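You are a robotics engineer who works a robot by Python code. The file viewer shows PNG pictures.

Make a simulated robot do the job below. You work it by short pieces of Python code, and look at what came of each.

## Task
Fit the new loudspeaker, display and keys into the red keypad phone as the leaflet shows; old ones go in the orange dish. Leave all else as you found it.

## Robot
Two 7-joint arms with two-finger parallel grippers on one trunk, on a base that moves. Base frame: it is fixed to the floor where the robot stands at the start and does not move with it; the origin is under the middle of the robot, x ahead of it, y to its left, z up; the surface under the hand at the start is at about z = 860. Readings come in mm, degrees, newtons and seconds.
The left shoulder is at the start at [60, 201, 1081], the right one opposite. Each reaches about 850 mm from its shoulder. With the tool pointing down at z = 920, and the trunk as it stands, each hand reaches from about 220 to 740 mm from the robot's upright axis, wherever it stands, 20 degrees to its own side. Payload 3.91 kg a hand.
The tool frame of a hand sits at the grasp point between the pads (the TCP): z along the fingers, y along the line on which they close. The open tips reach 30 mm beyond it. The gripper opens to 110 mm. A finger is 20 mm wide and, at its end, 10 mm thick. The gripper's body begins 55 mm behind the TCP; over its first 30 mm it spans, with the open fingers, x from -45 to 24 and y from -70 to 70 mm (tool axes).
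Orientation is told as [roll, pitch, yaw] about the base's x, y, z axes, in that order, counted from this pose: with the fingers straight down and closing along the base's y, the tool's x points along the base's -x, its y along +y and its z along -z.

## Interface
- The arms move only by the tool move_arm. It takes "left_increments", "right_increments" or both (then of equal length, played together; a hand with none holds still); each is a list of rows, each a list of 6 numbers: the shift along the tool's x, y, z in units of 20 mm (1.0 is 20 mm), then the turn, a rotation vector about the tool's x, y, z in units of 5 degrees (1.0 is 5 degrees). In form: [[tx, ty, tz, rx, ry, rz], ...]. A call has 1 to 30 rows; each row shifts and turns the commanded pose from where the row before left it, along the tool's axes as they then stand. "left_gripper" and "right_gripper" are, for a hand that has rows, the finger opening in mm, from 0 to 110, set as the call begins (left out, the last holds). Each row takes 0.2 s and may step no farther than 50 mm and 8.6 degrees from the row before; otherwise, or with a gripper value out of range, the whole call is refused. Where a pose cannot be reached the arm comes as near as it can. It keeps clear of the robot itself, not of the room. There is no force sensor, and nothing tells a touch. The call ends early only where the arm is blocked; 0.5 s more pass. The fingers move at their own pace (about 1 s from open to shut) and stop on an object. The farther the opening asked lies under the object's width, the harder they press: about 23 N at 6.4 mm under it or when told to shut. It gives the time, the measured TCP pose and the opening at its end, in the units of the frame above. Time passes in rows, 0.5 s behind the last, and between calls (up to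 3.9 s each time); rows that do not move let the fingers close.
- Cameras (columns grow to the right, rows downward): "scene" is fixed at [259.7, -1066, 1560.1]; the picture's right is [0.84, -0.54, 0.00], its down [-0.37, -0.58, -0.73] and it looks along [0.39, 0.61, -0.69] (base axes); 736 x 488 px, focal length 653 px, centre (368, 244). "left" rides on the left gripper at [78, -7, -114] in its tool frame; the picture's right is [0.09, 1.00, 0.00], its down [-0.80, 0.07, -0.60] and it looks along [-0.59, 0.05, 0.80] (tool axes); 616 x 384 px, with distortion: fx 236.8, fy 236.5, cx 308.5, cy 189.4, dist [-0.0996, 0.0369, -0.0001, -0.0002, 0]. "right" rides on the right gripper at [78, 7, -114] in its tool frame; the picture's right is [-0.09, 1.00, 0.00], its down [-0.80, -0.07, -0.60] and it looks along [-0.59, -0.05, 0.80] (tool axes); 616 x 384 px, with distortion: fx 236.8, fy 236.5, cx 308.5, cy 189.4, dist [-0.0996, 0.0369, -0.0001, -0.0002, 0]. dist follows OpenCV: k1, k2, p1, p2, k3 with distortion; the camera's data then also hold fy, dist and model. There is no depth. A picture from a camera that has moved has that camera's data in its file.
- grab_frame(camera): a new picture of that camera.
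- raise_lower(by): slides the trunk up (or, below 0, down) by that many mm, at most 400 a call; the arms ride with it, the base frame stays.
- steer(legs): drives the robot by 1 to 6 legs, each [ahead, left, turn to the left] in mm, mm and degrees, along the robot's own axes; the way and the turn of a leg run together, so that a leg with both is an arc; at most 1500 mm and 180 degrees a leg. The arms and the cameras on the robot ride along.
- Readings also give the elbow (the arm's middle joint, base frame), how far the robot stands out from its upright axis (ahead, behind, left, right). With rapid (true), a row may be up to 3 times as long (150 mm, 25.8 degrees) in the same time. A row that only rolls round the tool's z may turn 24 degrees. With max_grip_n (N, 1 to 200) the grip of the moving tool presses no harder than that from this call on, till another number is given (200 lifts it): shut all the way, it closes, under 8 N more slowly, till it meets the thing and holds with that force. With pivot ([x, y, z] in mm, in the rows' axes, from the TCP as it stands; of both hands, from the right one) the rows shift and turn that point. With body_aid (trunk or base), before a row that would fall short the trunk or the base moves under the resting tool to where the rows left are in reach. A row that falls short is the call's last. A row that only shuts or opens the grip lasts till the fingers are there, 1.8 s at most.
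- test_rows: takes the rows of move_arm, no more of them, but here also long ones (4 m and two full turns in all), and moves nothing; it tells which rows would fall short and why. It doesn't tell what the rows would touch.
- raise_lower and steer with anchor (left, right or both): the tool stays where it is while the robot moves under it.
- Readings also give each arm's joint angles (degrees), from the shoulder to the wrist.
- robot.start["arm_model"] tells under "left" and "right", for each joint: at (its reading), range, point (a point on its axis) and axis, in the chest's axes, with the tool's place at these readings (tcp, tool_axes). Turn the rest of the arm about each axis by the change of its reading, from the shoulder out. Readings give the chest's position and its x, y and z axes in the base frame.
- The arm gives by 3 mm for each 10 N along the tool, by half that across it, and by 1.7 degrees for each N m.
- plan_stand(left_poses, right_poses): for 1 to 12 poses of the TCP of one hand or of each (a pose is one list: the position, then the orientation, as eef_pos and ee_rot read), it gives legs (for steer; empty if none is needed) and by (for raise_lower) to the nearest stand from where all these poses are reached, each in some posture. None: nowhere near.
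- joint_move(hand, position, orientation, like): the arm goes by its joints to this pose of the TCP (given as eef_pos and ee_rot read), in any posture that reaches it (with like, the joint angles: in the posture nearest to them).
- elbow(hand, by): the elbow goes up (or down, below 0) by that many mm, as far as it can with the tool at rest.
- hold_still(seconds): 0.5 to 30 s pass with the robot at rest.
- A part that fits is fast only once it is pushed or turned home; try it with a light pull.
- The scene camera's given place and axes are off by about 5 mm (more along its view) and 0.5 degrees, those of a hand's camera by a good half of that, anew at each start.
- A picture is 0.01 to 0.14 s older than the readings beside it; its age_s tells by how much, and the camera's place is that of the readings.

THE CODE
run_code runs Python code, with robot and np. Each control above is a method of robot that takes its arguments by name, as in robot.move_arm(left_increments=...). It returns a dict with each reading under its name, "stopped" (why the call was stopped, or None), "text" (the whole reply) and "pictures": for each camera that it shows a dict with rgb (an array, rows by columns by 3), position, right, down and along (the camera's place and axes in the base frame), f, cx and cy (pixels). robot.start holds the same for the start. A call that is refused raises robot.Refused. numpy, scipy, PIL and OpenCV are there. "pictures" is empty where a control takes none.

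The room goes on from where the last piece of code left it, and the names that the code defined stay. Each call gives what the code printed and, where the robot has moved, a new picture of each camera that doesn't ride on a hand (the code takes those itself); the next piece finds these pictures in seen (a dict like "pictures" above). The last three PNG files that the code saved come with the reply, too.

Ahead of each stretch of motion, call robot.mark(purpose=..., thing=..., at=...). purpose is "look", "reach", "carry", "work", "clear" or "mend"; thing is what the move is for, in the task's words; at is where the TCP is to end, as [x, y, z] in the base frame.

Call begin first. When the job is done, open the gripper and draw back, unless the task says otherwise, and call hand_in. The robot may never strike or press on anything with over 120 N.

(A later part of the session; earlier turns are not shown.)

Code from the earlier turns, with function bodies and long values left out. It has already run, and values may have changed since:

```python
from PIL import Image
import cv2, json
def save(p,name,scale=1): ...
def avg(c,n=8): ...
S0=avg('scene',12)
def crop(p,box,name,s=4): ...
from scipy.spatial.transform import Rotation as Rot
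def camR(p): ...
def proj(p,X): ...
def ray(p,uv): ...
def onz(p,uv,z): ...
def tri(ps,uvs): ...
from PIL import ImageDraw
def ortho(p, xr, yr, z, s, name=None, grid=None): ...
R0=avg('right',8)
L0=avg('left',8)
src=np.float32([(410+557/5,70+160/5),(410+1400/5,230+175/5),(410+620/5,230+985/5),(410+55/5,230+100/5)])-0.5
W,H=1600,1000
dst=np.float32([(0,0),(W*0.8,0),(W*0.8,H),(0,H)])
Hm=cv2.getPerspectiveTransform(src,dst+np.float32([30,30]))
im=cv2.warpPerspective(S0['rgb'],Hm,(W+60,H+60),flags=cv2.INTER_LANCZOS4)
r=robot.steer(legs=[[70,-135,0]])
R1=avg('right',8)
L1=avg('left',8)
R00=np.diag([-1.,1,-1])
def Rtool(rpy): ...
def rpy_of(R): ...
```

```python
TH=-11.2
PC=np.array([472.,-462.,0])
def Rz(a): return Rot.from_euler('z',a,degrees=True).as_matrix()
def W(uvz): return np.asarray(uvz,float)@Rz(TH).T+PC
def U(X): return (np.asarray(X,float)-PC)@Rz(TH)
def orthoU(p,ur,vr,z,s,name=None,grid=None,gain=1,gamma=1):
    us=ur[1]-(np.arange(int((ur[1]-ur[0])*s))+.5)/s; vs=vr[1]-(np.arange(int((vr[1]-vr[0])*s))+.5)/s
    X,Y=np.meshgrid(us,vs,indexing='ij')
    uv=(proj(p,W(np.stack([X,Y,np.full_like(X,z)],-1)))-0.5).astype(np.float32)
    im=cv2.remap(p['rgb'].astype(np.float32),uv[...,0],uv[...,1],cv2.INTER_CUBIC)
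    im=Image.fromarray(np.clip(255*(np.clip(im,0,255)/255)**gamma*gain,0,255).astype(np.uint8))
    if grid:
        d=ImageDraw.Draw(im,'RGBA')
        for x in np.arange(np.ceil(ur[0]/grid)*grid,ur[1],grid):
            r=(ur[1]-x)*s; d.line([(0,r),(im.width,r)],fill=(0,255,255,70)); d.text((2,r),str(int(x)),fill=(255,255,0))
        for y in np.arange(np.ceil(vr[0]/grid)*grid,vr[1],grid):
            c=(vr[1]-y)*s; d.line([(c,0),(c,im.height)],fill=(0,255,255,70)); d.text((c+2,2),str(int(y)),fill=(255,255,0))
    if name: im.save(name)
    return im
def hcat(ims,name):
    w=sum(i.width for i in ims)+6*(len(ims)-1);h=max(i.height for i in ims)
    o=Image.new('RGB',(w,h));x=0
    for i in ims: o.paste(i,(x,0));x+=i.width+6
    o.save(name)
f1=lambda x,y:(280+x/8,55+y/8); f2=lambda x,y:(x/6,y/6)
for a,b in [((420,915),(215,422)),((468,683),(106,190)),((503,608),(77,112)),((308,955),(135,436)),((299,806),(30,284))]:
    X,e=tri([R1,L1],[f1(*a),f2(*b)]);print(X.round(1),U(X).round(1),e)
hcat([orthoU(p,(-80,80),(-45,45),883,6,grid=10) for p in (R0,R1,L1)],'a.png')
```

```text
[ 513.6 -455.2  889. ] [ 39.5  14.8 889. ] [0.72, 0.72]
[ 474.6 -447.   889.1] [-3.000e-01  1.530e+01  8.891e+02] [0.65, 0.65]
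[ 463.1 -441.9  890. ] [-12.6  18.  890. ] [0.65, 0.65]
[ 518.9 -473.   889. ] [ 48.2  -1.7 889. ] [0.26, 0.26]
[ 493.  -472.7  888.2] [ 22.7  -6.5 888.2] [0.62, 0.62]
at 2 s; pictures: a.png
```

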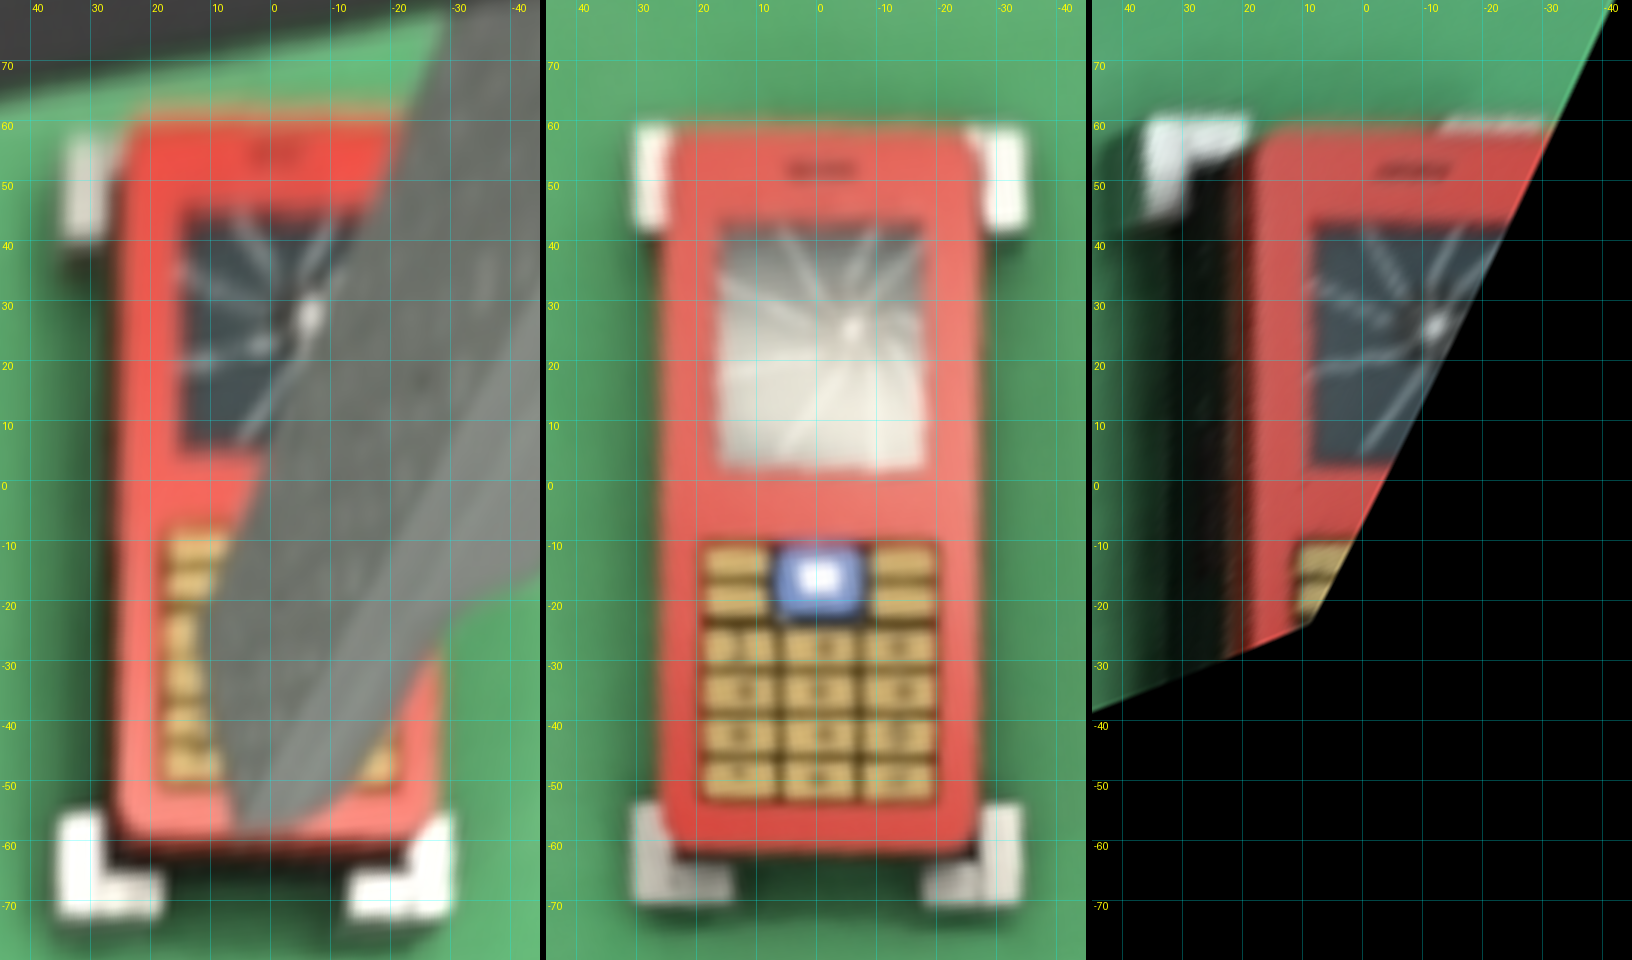

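```python
CMD={'p':np.array(r['right_eef_pos'],float),'R':Rtool(r['right_ee_rot'])}
LOG=[]; VIEWS={'R0':R0,'R1':R1,'L0':L0,'L1':L1,'S0':S0}
def Ry_(yaw): return Rtool([0,0,TH+yaw])     # yaw relative to the phone
def plan(wps,v=200,w=38,acc=500,blend=25,start=None,vend=None):
    st=start or CMD
    Rs=[st['R']];Ps=[st['p']]
    for p,R in wps:
        Ps.append(np.asarray(p,float));Rs.append(Rs[-1] if R is None else R)
    # orientation as unwrapped [tilt rotvec(2), yaw] offsets from the start
    Q=[np.r_[Ps[0],0,0,0]]
    for i in range(1,len(Ps)):
        e=rpy_of(Rs[i])-rpy_of(Rs[i-1]); e=(e+180)%360-180
        Q.append(np.r_[Ps[i],Q[-1][3:]+e])
    e0=rpy_of(Rs[0]); Q=np.array(Q)
    pts=[Q[0]]
    def line(a,b):
        for t in np.linspace(0,1,60)[1:]: pts.append(a+(b-a)*t)
    cur=Q[0]
    for i in range(1,len(Q)-1):
        la=np.linalg.norm(Q[i,:3]-Q[i-1,:3])+1e-9;lb=np.linalg.norm(Q[i+1,:3]-Q[i,:3])+1e-9
        a=Q[i]+(Q[i-1]-Q[i])*min(.5,blend/la);b=Q[i]+(Q[i+1]-Q[i])*min(.5,blend/lb)
        line(cur,a)
        for t in np.linspace(0,1,40)[1:]: pts.append((1-t)**2*a+2*t*(1-t)*Q[i]+t*t*b)
        cur=b
    line(cur,Q[-1]); pts=np.array(pts)
    d=np.diff(pts,axis=0); ds=np.maximum(np.linalg.norm(d[:,:3],axis=1),np.linalg.norm(d[:,3:],axis=1)*v/w)+1e-9
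    s=np.r_[0,np.cumsum(ds)]; ss=np.linspace(0,s[-1],800); sm=(ss[1:]+ss[:-1])/2
    vv=np.minimum(v,np.minimum(np.sqrt(2*acc*sm),np.sqrt(2*(vend or acc)*(s[-1]-sm))))
    t=np.r_[0,np.cumsum(np.diff(ss)/vv)]; N=max(1,int(np.ceil(t[-1]/0.2)))
    sk=np.interp(np.linspace(0,t[-1],N+1)[1:],t,ss)
    q=np.stack([np.interp(sk,s,pts[:,j]) for j in range(6)],1)
    rows=[];p,R=Ps[0],Rs[0]
    for k in q:
        R2=Rtool(e0+k[3:]); rows.append(np.r_[R.T@(k[:3]-p)/20,Rot.from_matrix(R.T@R2).as_rotvec(degrees=True)/5].tolist()); p,R=k[:3],R2
    return rows,{'p':p,'R':R}
MOUNT_p=np.array([77.7,6.8,-114.5]); 
_c=camR(R0)@Rtool(robot.start['right_ee_rot'])+camR(R1)@Rtool(r['right_ee_rot']);u_,_,vt_=np.linalg.svd(_c);MOUNT_R=u_@vt_
def tool_from_cam(p):
    Rt=camR(p).T@MOUNT_R; return p['position']-Rt@MOUNT_p,Rt
def report(r,tag=''):
    global LAST; LAST=r
    p=robot.grab_frame(camera='right')['pictures']['right']; tp,tR=tool_from_cam(p)
    m=np.array(r['right_eef_pos'])
    LOG.append(dict(tag=tag,cmd=CMD['p'].copy(),cR=CMD['R'].copy(),m=m,mr=r['right_ee_rot'],cp=p['position'],cr=camR(p),w=r['right_gripper_width'],j=r['right_joint angles'],chest=r['chest position']))
    print(tag,'t',r['time_s'],'cmdU',U(CMD['p']).round(2),'meas-cmd',(U(m)-U(CMD['p'])).round(2),'cam-cmd',(U(tp)-U(CMD['p'])).round(2),'rot',r['right_ee_rot'],'camrot',rpy_of(tR).round(2),'w',r['right_gripper_width'],'chestz',r['chest position'][2],'stopped',r['stopped'])
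def go(wps,grip=None,tag='',force=None,pre=0,post=0,**kw):
    global CMD
    rows,end=plan(wps,**kw)
    rows=[[0]*6]*pre+rows+[[0]*6]*post
    assert len(rows)<=30,len(rows)
    a={'right_increments':rows}
    if grip is not None: a['right_gripper']=float(grip)
    if force is not None: a['max_grip_n']=force
    r=robot.move_arm(**a); CMD=end; report(r,tag); return r
def grip(wd,force=None,tag='grip',n=1):
    a={'right_increments':[[0]*6]*n,'right_gripper':float(wd)}
    if force is not None: a['max_grip_n']=force
    r=robot.move_arm(**a); report(r,tag); return r
def look(name,n=6):
    p=avg('right',n); p['w']=LAST['right_gripper_width']; p['cmd']=CMD['p'].copy(); p['cR']=CMD['R'].copy(); VIEWS[name]=p; return p
def mark(purpose,thing,at): robot.mark(purpose=purpose,thing=thing,at=[round(float(x),1) for x in at])
tgt=W([-3,-0.5,940])
mark('reach','red front cover',W([-3,-0.5,913]))
r=go([(tgt,Ry_(0))],grip=66,tag='hover')
print(r['text'])
R2=look('R2'); save(R2,'a.png',2)
hcat([orthoU(p,(-80,80),(-45,45),887,6,grid=10) for p in (R0,R1,R2)],'b.png')
```

```text
hover t 3.7 cmdU [-3.0e+00 -5.0e-01  9.4e+02] meas-cmd [-1.92  0.65  0.  ] cam-cmd [-1.46  1.5   1.16] rot [0.0, 0.4, -11.3] camrot [  0.     0.1  -11.15] w 66.0 chestz 1080.4 stopped None
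time_s: 3.7
left_eef_pos: [514.9, -103.2, 1097.7]
left_ee_rot: [0.2, 0.2, 0.0]
left_gripper_width: 109.9
left_joint angles: [-35.4, 30.4, -5.6, 86.5, -15.0, 74.2, 35.8]
left_elbow: [269.4, 70.6, 1387.1]
right_eef_pos: [467.2, -460.9, 940.0]
right_ee_rot: [0.0, 0.4, -11.3]
right_gripper_width: 66.0
right_joint angles: [6.9, 21.0, -10.2, 111.9, -22.8, 44.1, 11.0]
right_elbow: [249.8, -456.5, 1370.5]
right joints allow a turn about the tool's z of: [230.0, -200.0]
trunk travel left (down, up): [-525.0, 65.0]
robot x, y, heading: [71.1, -133.5, -0.1]
stands out: [497.0, 287.0, 297.0, 389.0]
chest position: [71.3, -136.8, 1080.4]
chest axes: [[1.0, 0.0002, -0.0017], [-0.0002, 1.0, 0.0007], [0.0017, -0.0007, 1.0]]
at 4 s; pictures: scene, a.png, b.png
```

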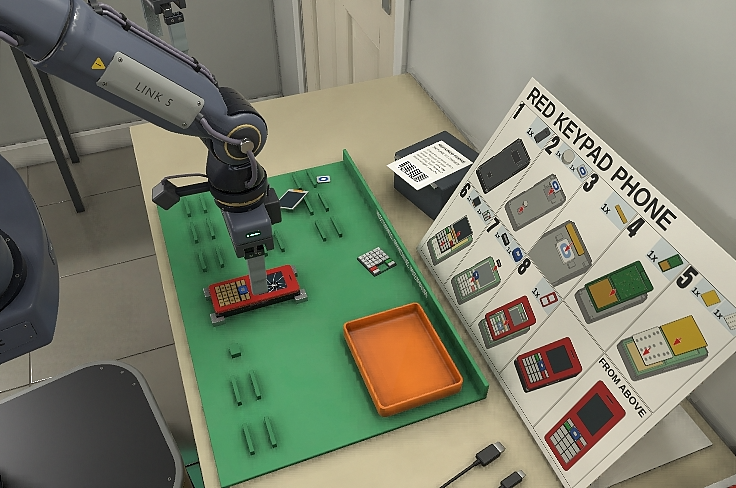

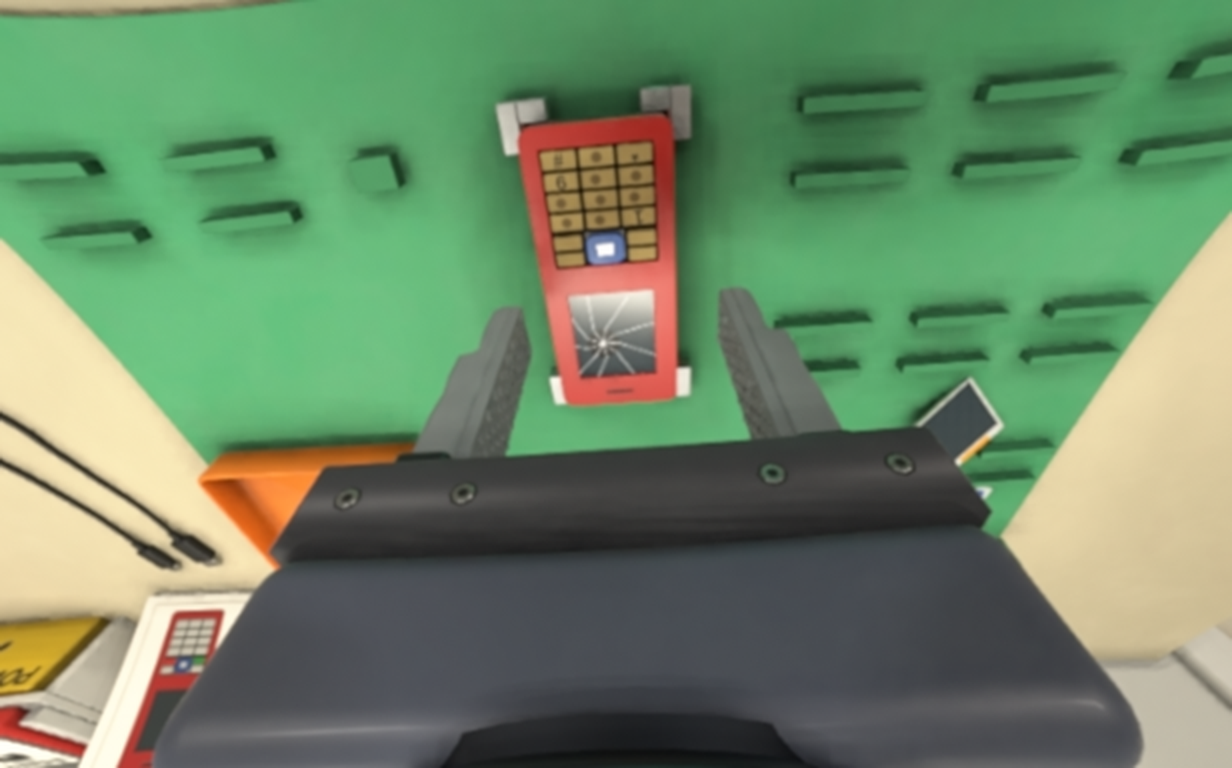

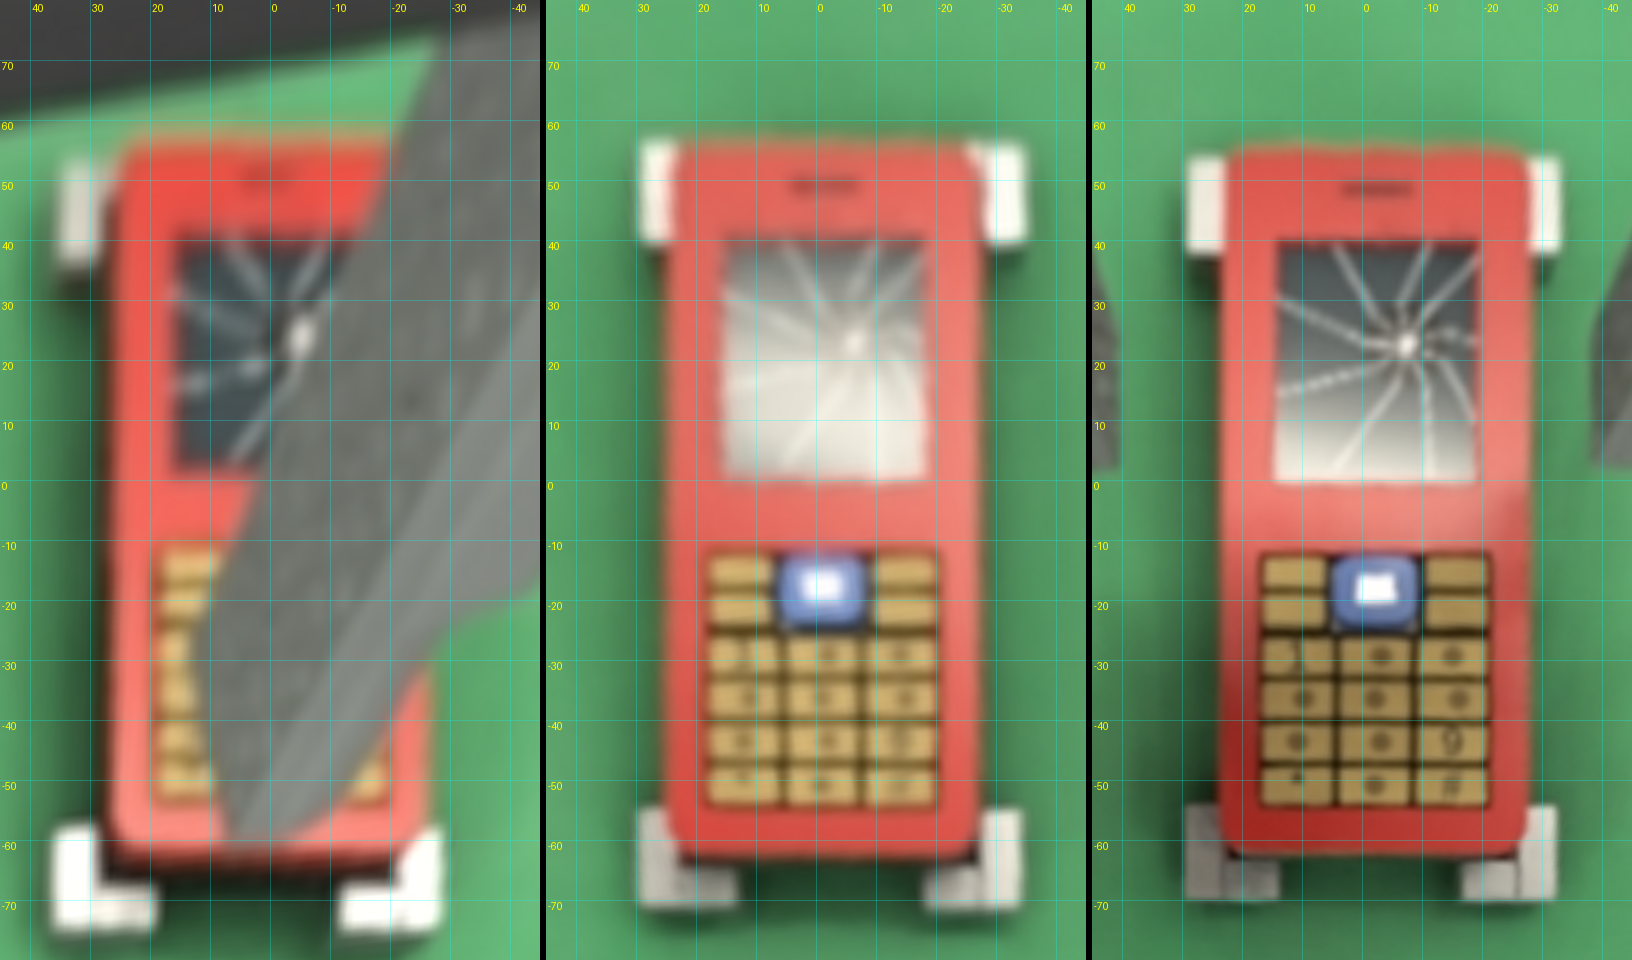

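```python
def camtool(mp=None,mR=None):
    mp=MOUNT_p if mp is None else mp; mR=MOUNT_R if mR is None else mR
    return dict(position=mp,right=mR[0],down=mR[1],along=mR[2],f=R0['f'],fy=R0['fy'],cx=R0['cx'],cy=R0['cy'],dist=R0['dist'])
def zoom(p,box,s,lines=(),gamma=1,cam=None,pts=()):
    a=p['rgb'].astype(np.float32)
    a=cv2.resize(a[box[1]:box[3],box[0]:box[2]],None,fx=s,fy=s,interpolation=cv2.INTER_CUBIC)
    im=Image.fromarray((255*(np.clip(a,0,255)/255)**gamma).astype(np.uint8)); d=ImageDraw.Draw(im)
    for L in lines:
        uv=(proj(cam or p,np.array(L,float))-box[:2])*s
        d.line([tuple(x) for x in uv],fill=(255,255,0),width=1)
    for X in pts:
        x,y=(proj(cam or p,np.array(X,float))-box[:2])*s
        d.ellipse([x-3,y-3,x+3,y+3],outline=(0,255,255))
    return im
def fing(w):
    L=[]
    for sg in (-1,1):
        y=sg*w/2
        L.append([[10,y,-10],[10,y,30],[-10,y,30],[-10,y,-10]]); L.append([[10,y,30],[10,y+sg*10,30],[10,y+sg*10,10]])
    return L
ct=camtool()
hcat([zoom(R1,(180,130,260,235),10,fing(109.8),cam=ct),zoom(R1,(375,130,455,235),10,fing(109.8),cam=ct)],'a.png')
hcat([zoom(R2,(205,130,285,235),10,fing(66),cam=ct),zoom(R2,(345,130,425,235),10,fing(66),cam=ct)],'b.png')
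```

```text
at 4 s; pictures: a.png, b.png
```

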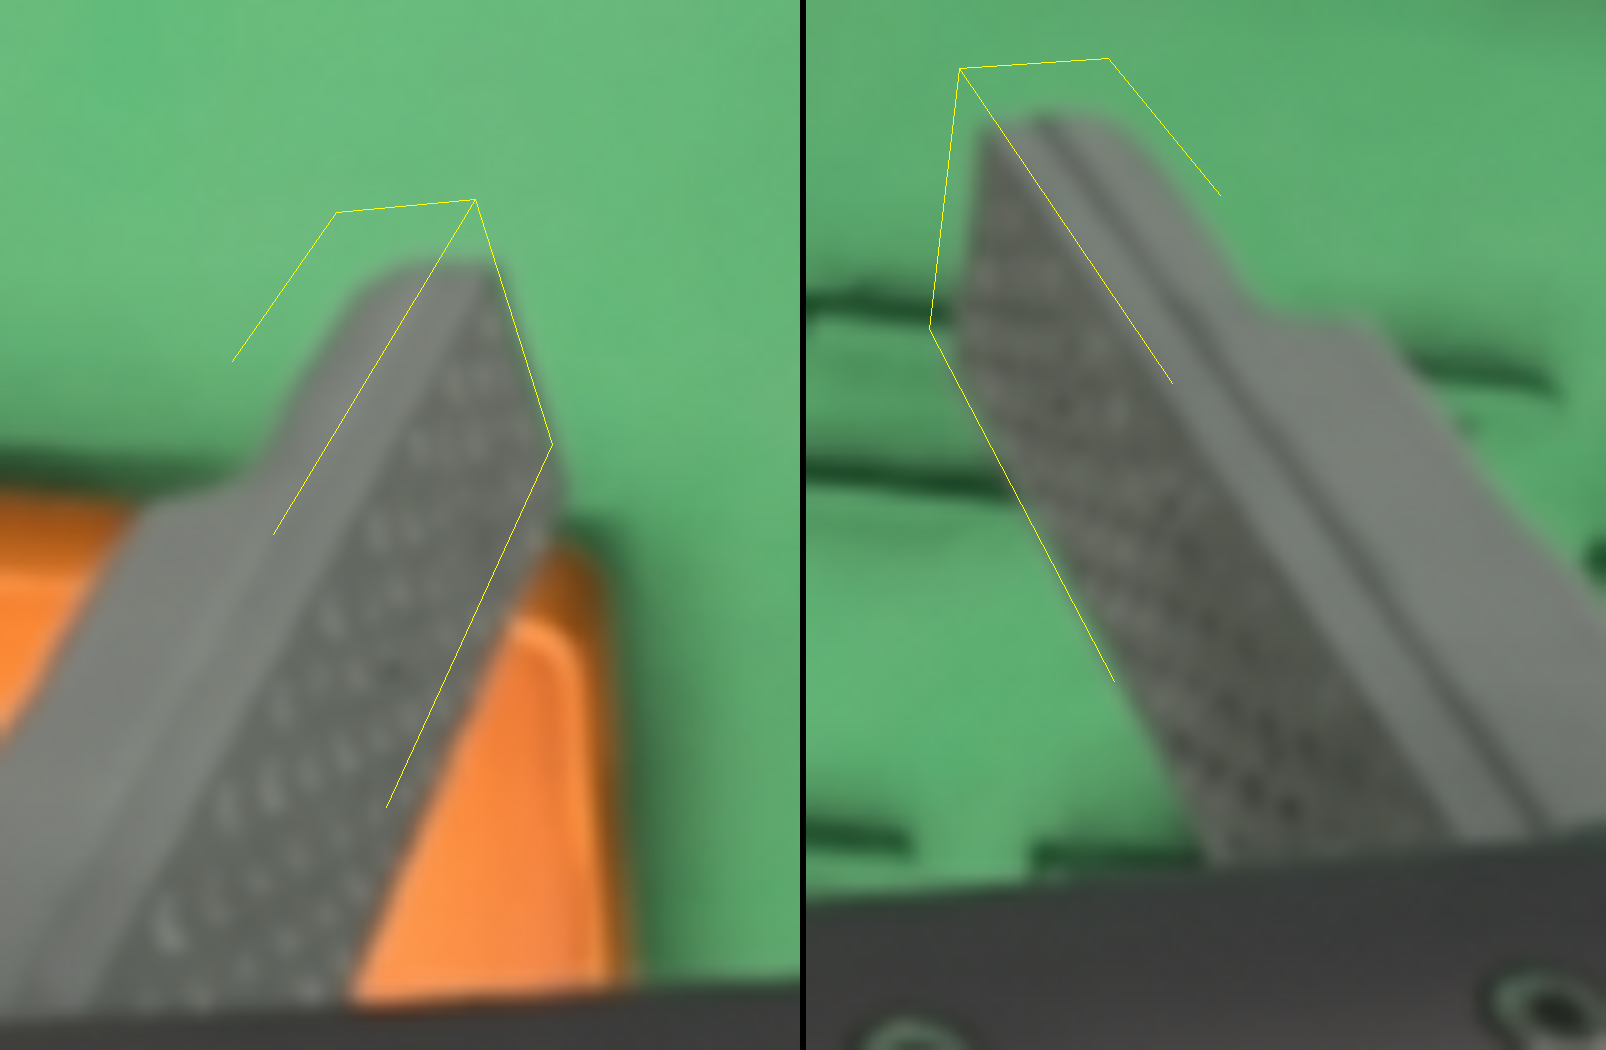

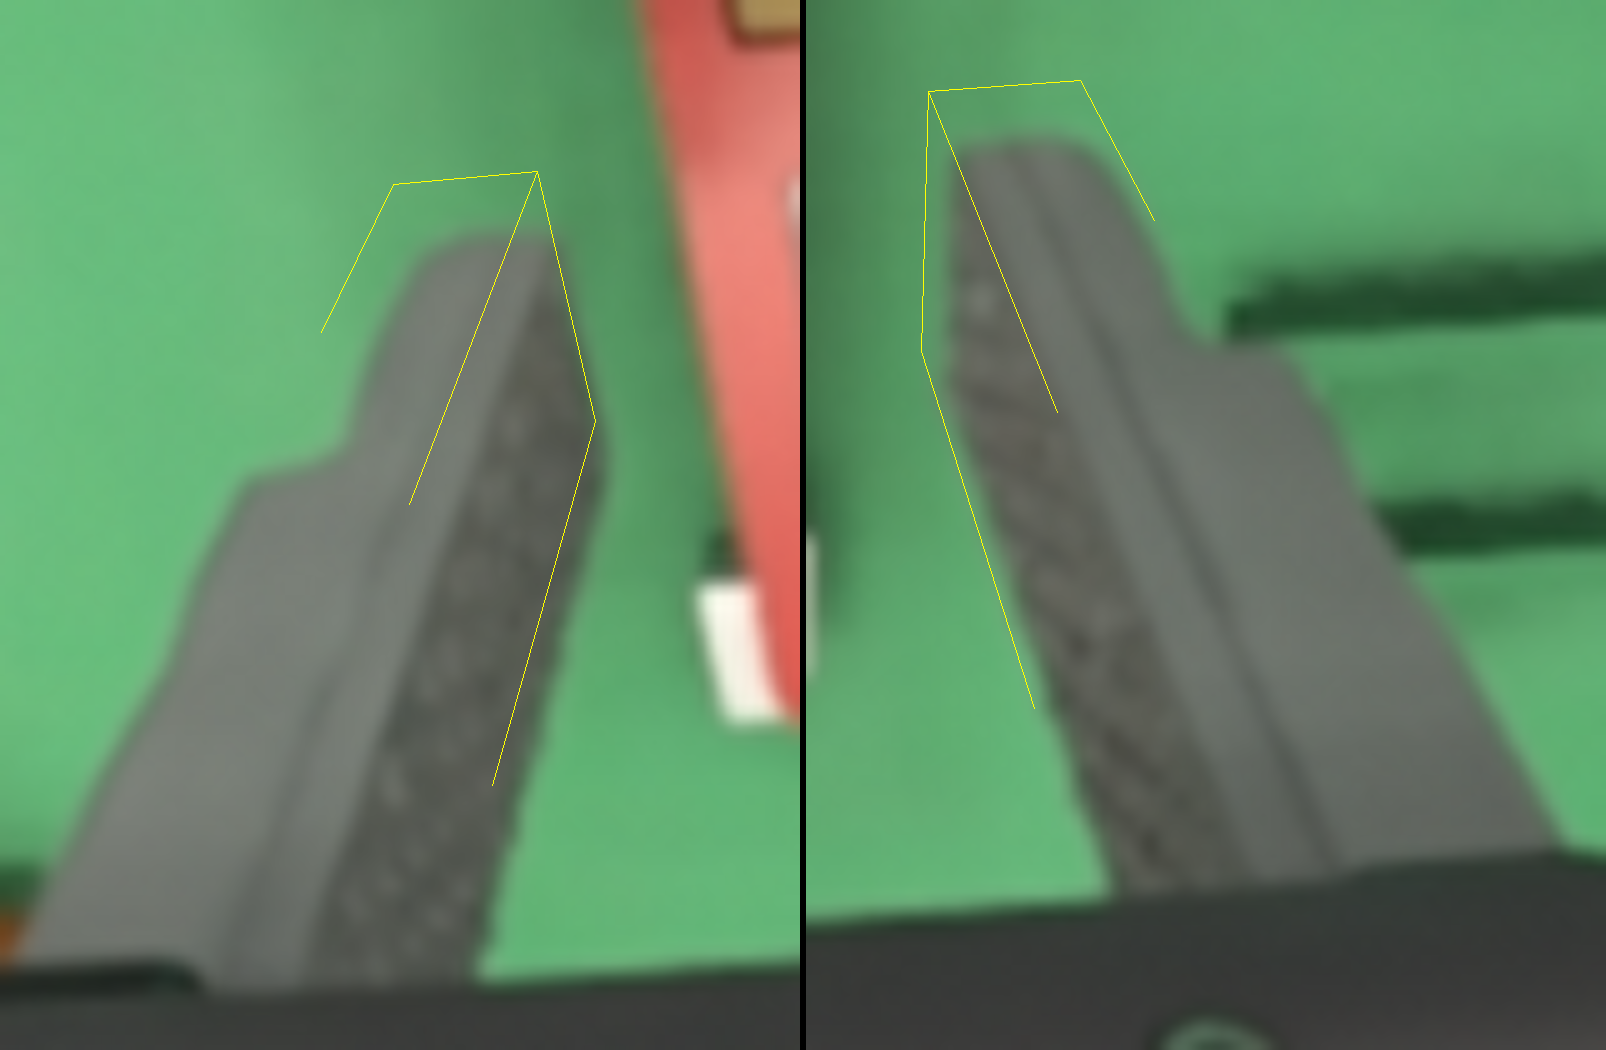

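```python
from scipy.ndimage import map_coordinates
from scipy.optimize import least_squares
def edge_pts(p,cam,A,B,n=8,rng=3.0,ch=(0.3,0.59,0.11),sign=0,t0=0.12,t1=0.88,minc=4):
    img=p['rgb'].astype(float)@np.array(ch,float)
    A=np.array(A,float);B=np.array(B,float);out=[]
    for t in np.linspace(t0,t1,n):
        X=A+(B-A)*t; q=proj(cam,X); d=proj(cam,X+(B-A)*1e-3)-q; d/=np.linalg.norm(d); nn=np.array([-d[1],d[0]])
        if not(3<q[0]<img.shape[1]-3 and 3<q[1]<img.shape[0]-3): continue
        s=np.arange(-rng-1,rng+1.01,0.1)
        prof=np.mean([map_coordinates(img,[(q[1]+o*d[1]+s*nn[1])-.5,(q[0]+o*d[0]+s*nn[0])-.5],order=3,mode='nearest') for o in (-.7,0,.7)],0) if False else None
        x0=int(q[0])-12;y0=int(q[1])-12;x0=max(x0,0);y0=max(y0,0);sub=img[y0:y0+25,x0:x0+25]
        prof=np.mean([map_coordinates(sub,[(q[1]+o*d[1]+s*nn[1])-.5-y0,(q[0]+o*d[0]+s*nn[0])-.5-x0],order=3,mode='nearest') for o in (-.7,0,.7)],0)
        g=np.gradient(prof,s); g=np.abs(g) if sign==0 else g*sign
        m=np.abs(s)<=rng; i=np.argmax(np.where(m,g,-1e9))
        if g[i]<minc or abs(s[i])>rng-0.15: continue
        k=(np.abs(s-s[i])<=1.0); wv=np.clip(g[k]-0.5*g[i],0,None); so=(s[k]*wv).sum()/wv.sum()
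        out.append((t,q+so*nn))
    return out
def edge_res(cam,A,B,obs):
    if not obs: return np.zeros(0)
    A=np.array(A,float);B=np.array(B,float);t=np.array([o[0] for o in obs]);uv=np.array([o[1] for o in obs])
    X=A+(B-A)*t[:,None];q=proj(cam,X);d=proj(cam,X+(B-A)*1e-3)-q;d/=np.linalg.norm(d,axis=1,keepdims=True)
    return (uv[:,0]-q[:,0])*(-d[:,1])+(uv[:,1]-q[:,1])*d[:,0]
def fsegs(w,a,zt=30,dw=0):
    S=[]
    for sg in (-1,1):
        y=sg*(w/2+dw)
        S+= [([-a,y,zt-2],[-a,y,-22]),([a-1,y,zt],[-a+1,y,zt]),([a,y+sg*.7,zt],[a,y+sg*4,zt]),([a,y,zt-3],[a,y,-25])]
    return S
def mcam(x): return camtool(MOUNT_p+x[:3],MOUNT_R@Rot.from_rotvec(x[3:6],degrees=True).as_matrix())
x=np.array([3,-1.3,0,0,0,0,9.3,0.])
for it in range(3):
    OB=[]
    for p,w in ((R1,109.8),(R2,66.),(R0,109.8)):
        for k,(A,B) in enumerate(fsegs(w,x[6],30,x[7])):
            if p is R0 and k<4: continue
            if p is R1 and k==0: continue
            ch=(-.5,1,0) if k%4!=3 else (.3,.59,.11)
            OB.append((w,k,edge_pts(p,mcam(x),A,B,n=(10,6,3,10)[k%4],rng=2.0,ch=(0,1,0) if k%4!=3 else ch,minc=2)))
    def res(x): return np.concatenate([edge_res(mcam(x),*fsegs(w,x[6],30,x[7])[k],o)/0.2 for w,k,o in OB]+[x[:3]/2.5,x[3:6]/0.2,[(x[6]-9.5)/1,x[7]/0.3]])
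    s=least_squares(res,x,loss='soft_l1');x=s.x;print(x.round(2),np.sqrt(np.diag(np.linalg.inv(s.jac.T@s.jac))).round(2))
for w,k,o in OB: print(w,k,edge_res(mcam(x),*fsegs(w,x[6],30,x[7])[k],o).round(2))
XM=x.copy()
hcat([zoom(R2,(205,130,285,235),10,fsegs(66,x[6],30,x[7]),cam=mcam(x)),zoom(R2,(345,130,425,235),10,fsegs(66,x[6],30,x[7]),cam=mcam(x))],'b.png')
```

```text
[ 3.26 -1.4   0.05  0.2  -0.24 -0.22  9.79  0.7 ] [0.27 0.19 0.29 0.05 0.11 0.06 0.05 0.07]
[ 3.45 -1.31  0.14  0.16 -0.13 -0.21  9.76  0.72] [0.27 0.19 0.3  0.05 0.11 0.06 0.05 0.08]
[ 3.46 -1.33  0.12  0.17 -0.13 -0.21  9.77  0.72] [0.27 0.19 0.3  0.05 0.11 0.06 0.05 0.08]
109.8 1 [ 0.    0.   -0.05 -0.02 -0.04 -0.  ]
109.8 2 [-0.35 -0.09  0.1 ]
109.8 3 [-0.06  0.06 -0.38  0.08 -0.25 -0.09 -0.34 -0.09 -0.44 -0.15]
109.8 4 [-0.4   0.5   0.11  0.06  0.12 -0.03  0.11 -0.11  0.26]
109.8 5 [ 0.11  0.01  0.12  0.11 -0.54  0.28]
109.8 6 [ 0.46  0.19 -0.14]
109.8 7 [-0.14 -0.12 -0.17 -0.12 -0.17 -0.08 -0.03  0.13 -0.03  0.14]
66.0 0 [0.12 0.11 0.21 0.35 0.08 0.09 0.17 0.3  0.23 0.35]
66.0 1 [-0.31 -0.01  0.06 -0.09 -0.02 -0.15]
66.0 2 [-0.42 -0.13  0.06]
66.0 3 [ 0.03 -0.11 -0.04  0.14 -0.09  0.05 -0.08  0.15 -0.17  0.1 ]
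66.0 4 [0.08 0.02 0.13 0.2  0.22 0.31 0.06 0.26 0.17 0.25]
66.0 5 [ 0.35  0.47  0.53  0.22  0.28 -0.27]
66.0 6 [ 0.08  0.06 -0.02]
66.0 7 [-0.28 -0.32 -0.27 -0.22 -0.07 -0.31 -0.21 -0.07  0.  ]
109.8 4 [-0.78 -1.62  0.56  1.42 -0.26  0.03 -0.04  0.11 -0.09  0.06]
109.8 5 [ 0.13 -0.01  0.06 -0.02 -0.18  0.51]
109.8 6 [ 0.52  0.28 -0.22]
109.8 7 [-0.15 -0.12 -0.27 -0.33 -0.26 -0.21 -0.24 -0.06 -0.12  0.08]
at 4 s; pictures: b.png
```

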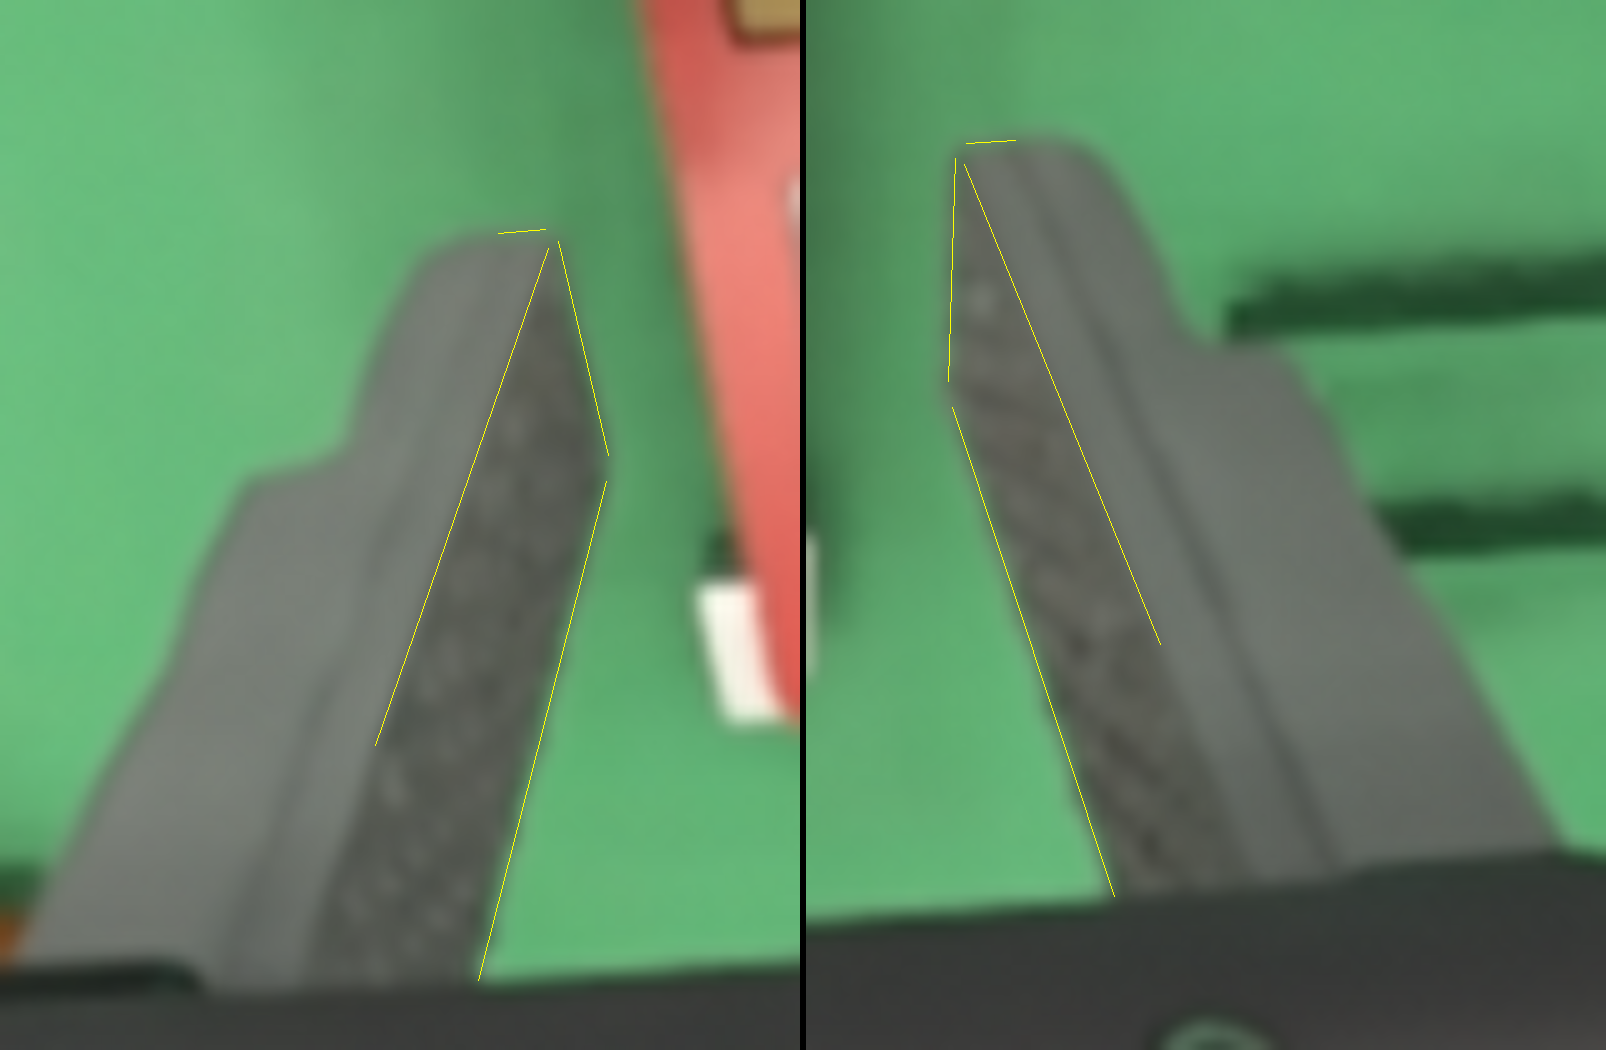

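```python
L2=avg('left',6); print(L2['position'],L1['position'],(camR(L2)-camR(L1)).round(4))
from scipy.ndimage import gaussian_filter
from scipy.signal import fftconvolve
a=L1['rgb'][:200,:300,1].astype(np.float32);b=L2['rgb'][:200,:300,1].astype(np.float32)
print('left image shift',cv2.phaseCorrelate(a[10:170,90:220].copy(),b[10:170,90:220].copy()))
CP=MOUNT_p+XM[:3]; CR=MOUNT_R@Rot.from_rotvec(XM[3:6],degrees=True).as_matrix()
def cam_of(tp,tR,p=None):
    Rc=CR@tR.T; c=dict(position=tp+tR@CP,right=Rc[0],down=Rc[1],along=Rc[2],f=R0['f'],fy=R0['fy'],cx=R0['cx'],cy=R0['cy'],dist=R0['dist'])
    if p is not None: c['rgb']=p['rgb']
    return c
def fixcam(p,d=np.zeros(6)):
    tp,tR=tool_from_cam(p); return cam_of(tp+Rz(TH)@d[:3],Rot.from_rotvec(Rz(TH)@d[3:6],degrees=True).as_matrix()@tR,p)
hcat([orthoU(fixcam(p),(-80,80),(-45,45),887,6,grid=10) for p in (R0,R1,R2)],'a.png')
zoom(R2,(240,35,355,210),7).save('b.png')
```

```text
[ 436.6 -110.9 1212.4] [ 437.2 -111.1 1211.7] [[ 0.      0.     -0.0007]
 [-0.0017  0.0002  0.0023]
 [ 0.0023 -0.0004  0.0017]]
left image shift ((0.33861585460448396, -0.10854673552290706), 0.9849785140708641)
at 4 s; pictures: a.png, b.png
```

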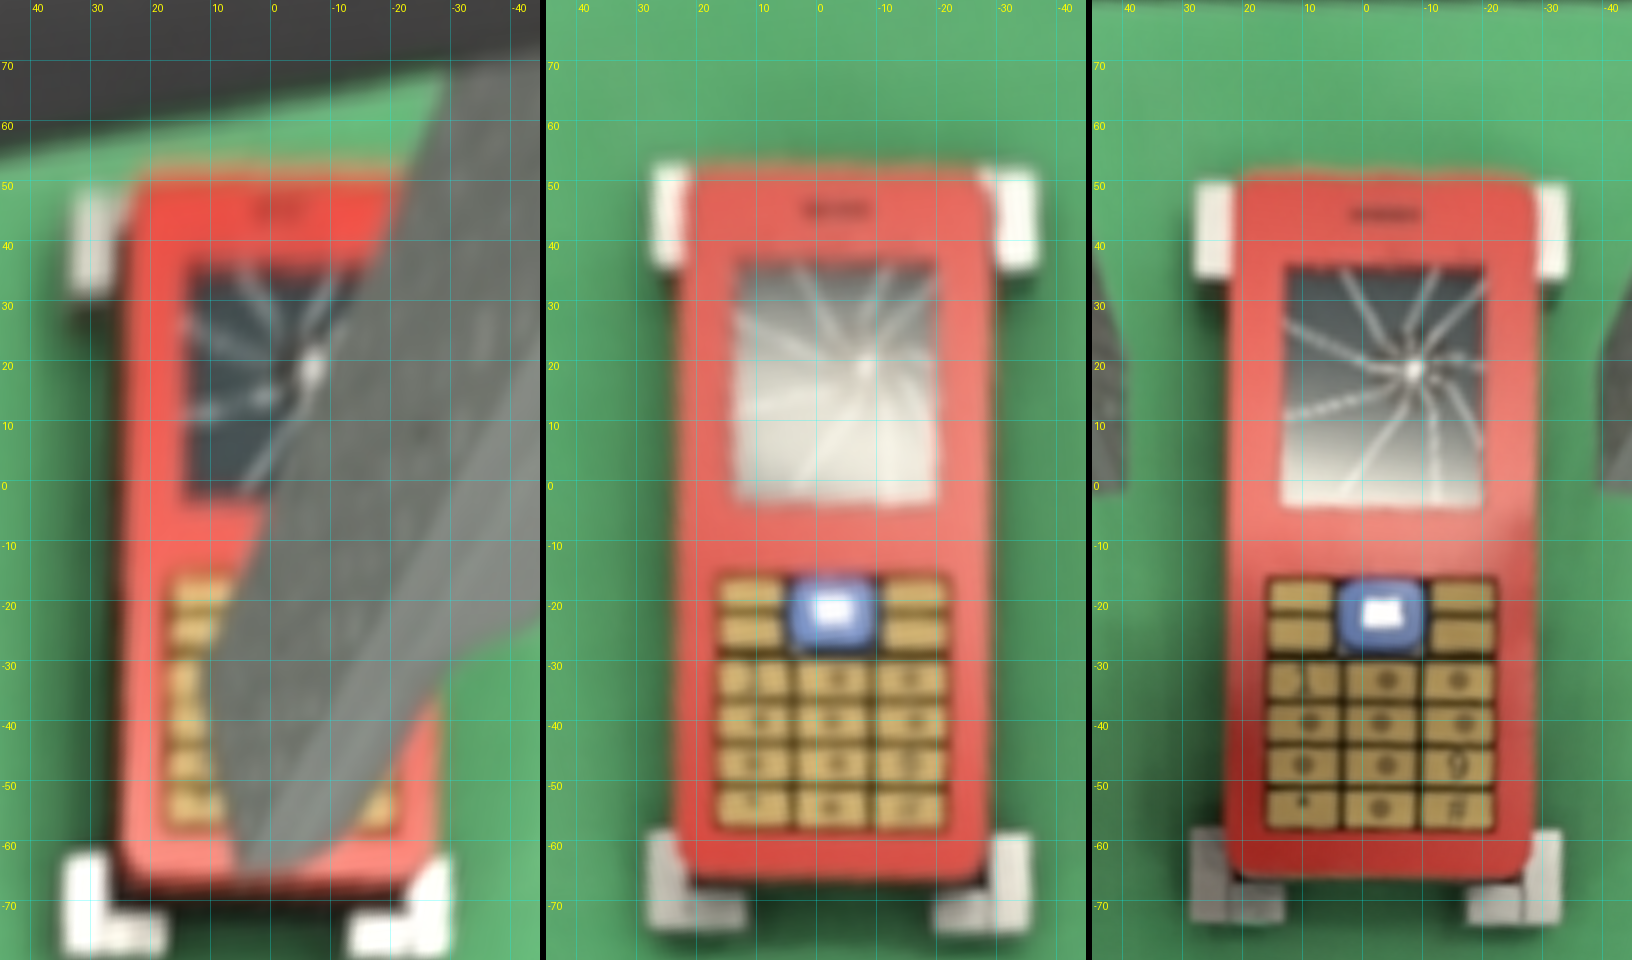

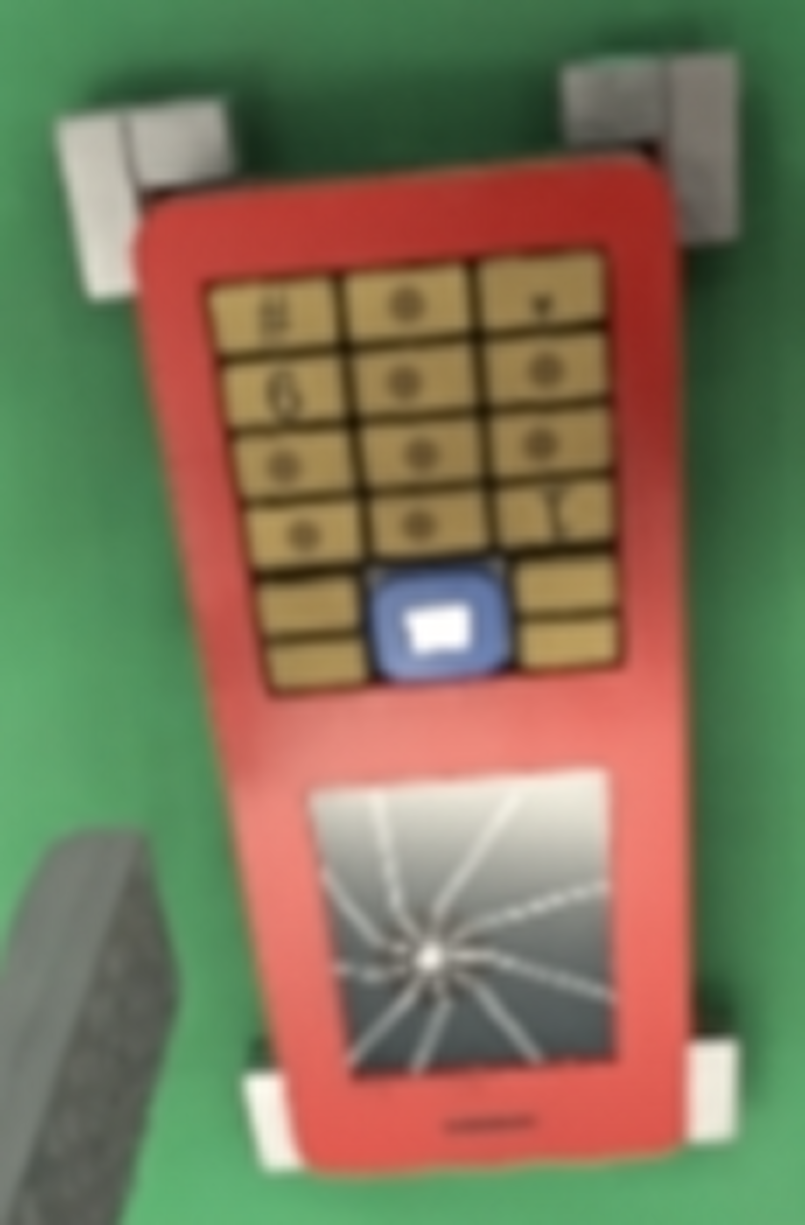

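```python
PC=W([-7.5,-3,0])
c2=fixcam(R2);c1=fixcam(R1);c0=fixcam(R0)
orthoU(c2,(-90,110),(-250,250),868,3.6,'a.png',grid=10)
orthoU(c1,(-90,110),(-250,250),868,3.6,'b.png',grid=10)
hcat([orthoU(c,(-80,80),(-45,45),872,6,grid=5) for c in (c0,c1,c2)],'c.png')
```

```text
at 4 s; pictures: a.png, b.png, c.png
```

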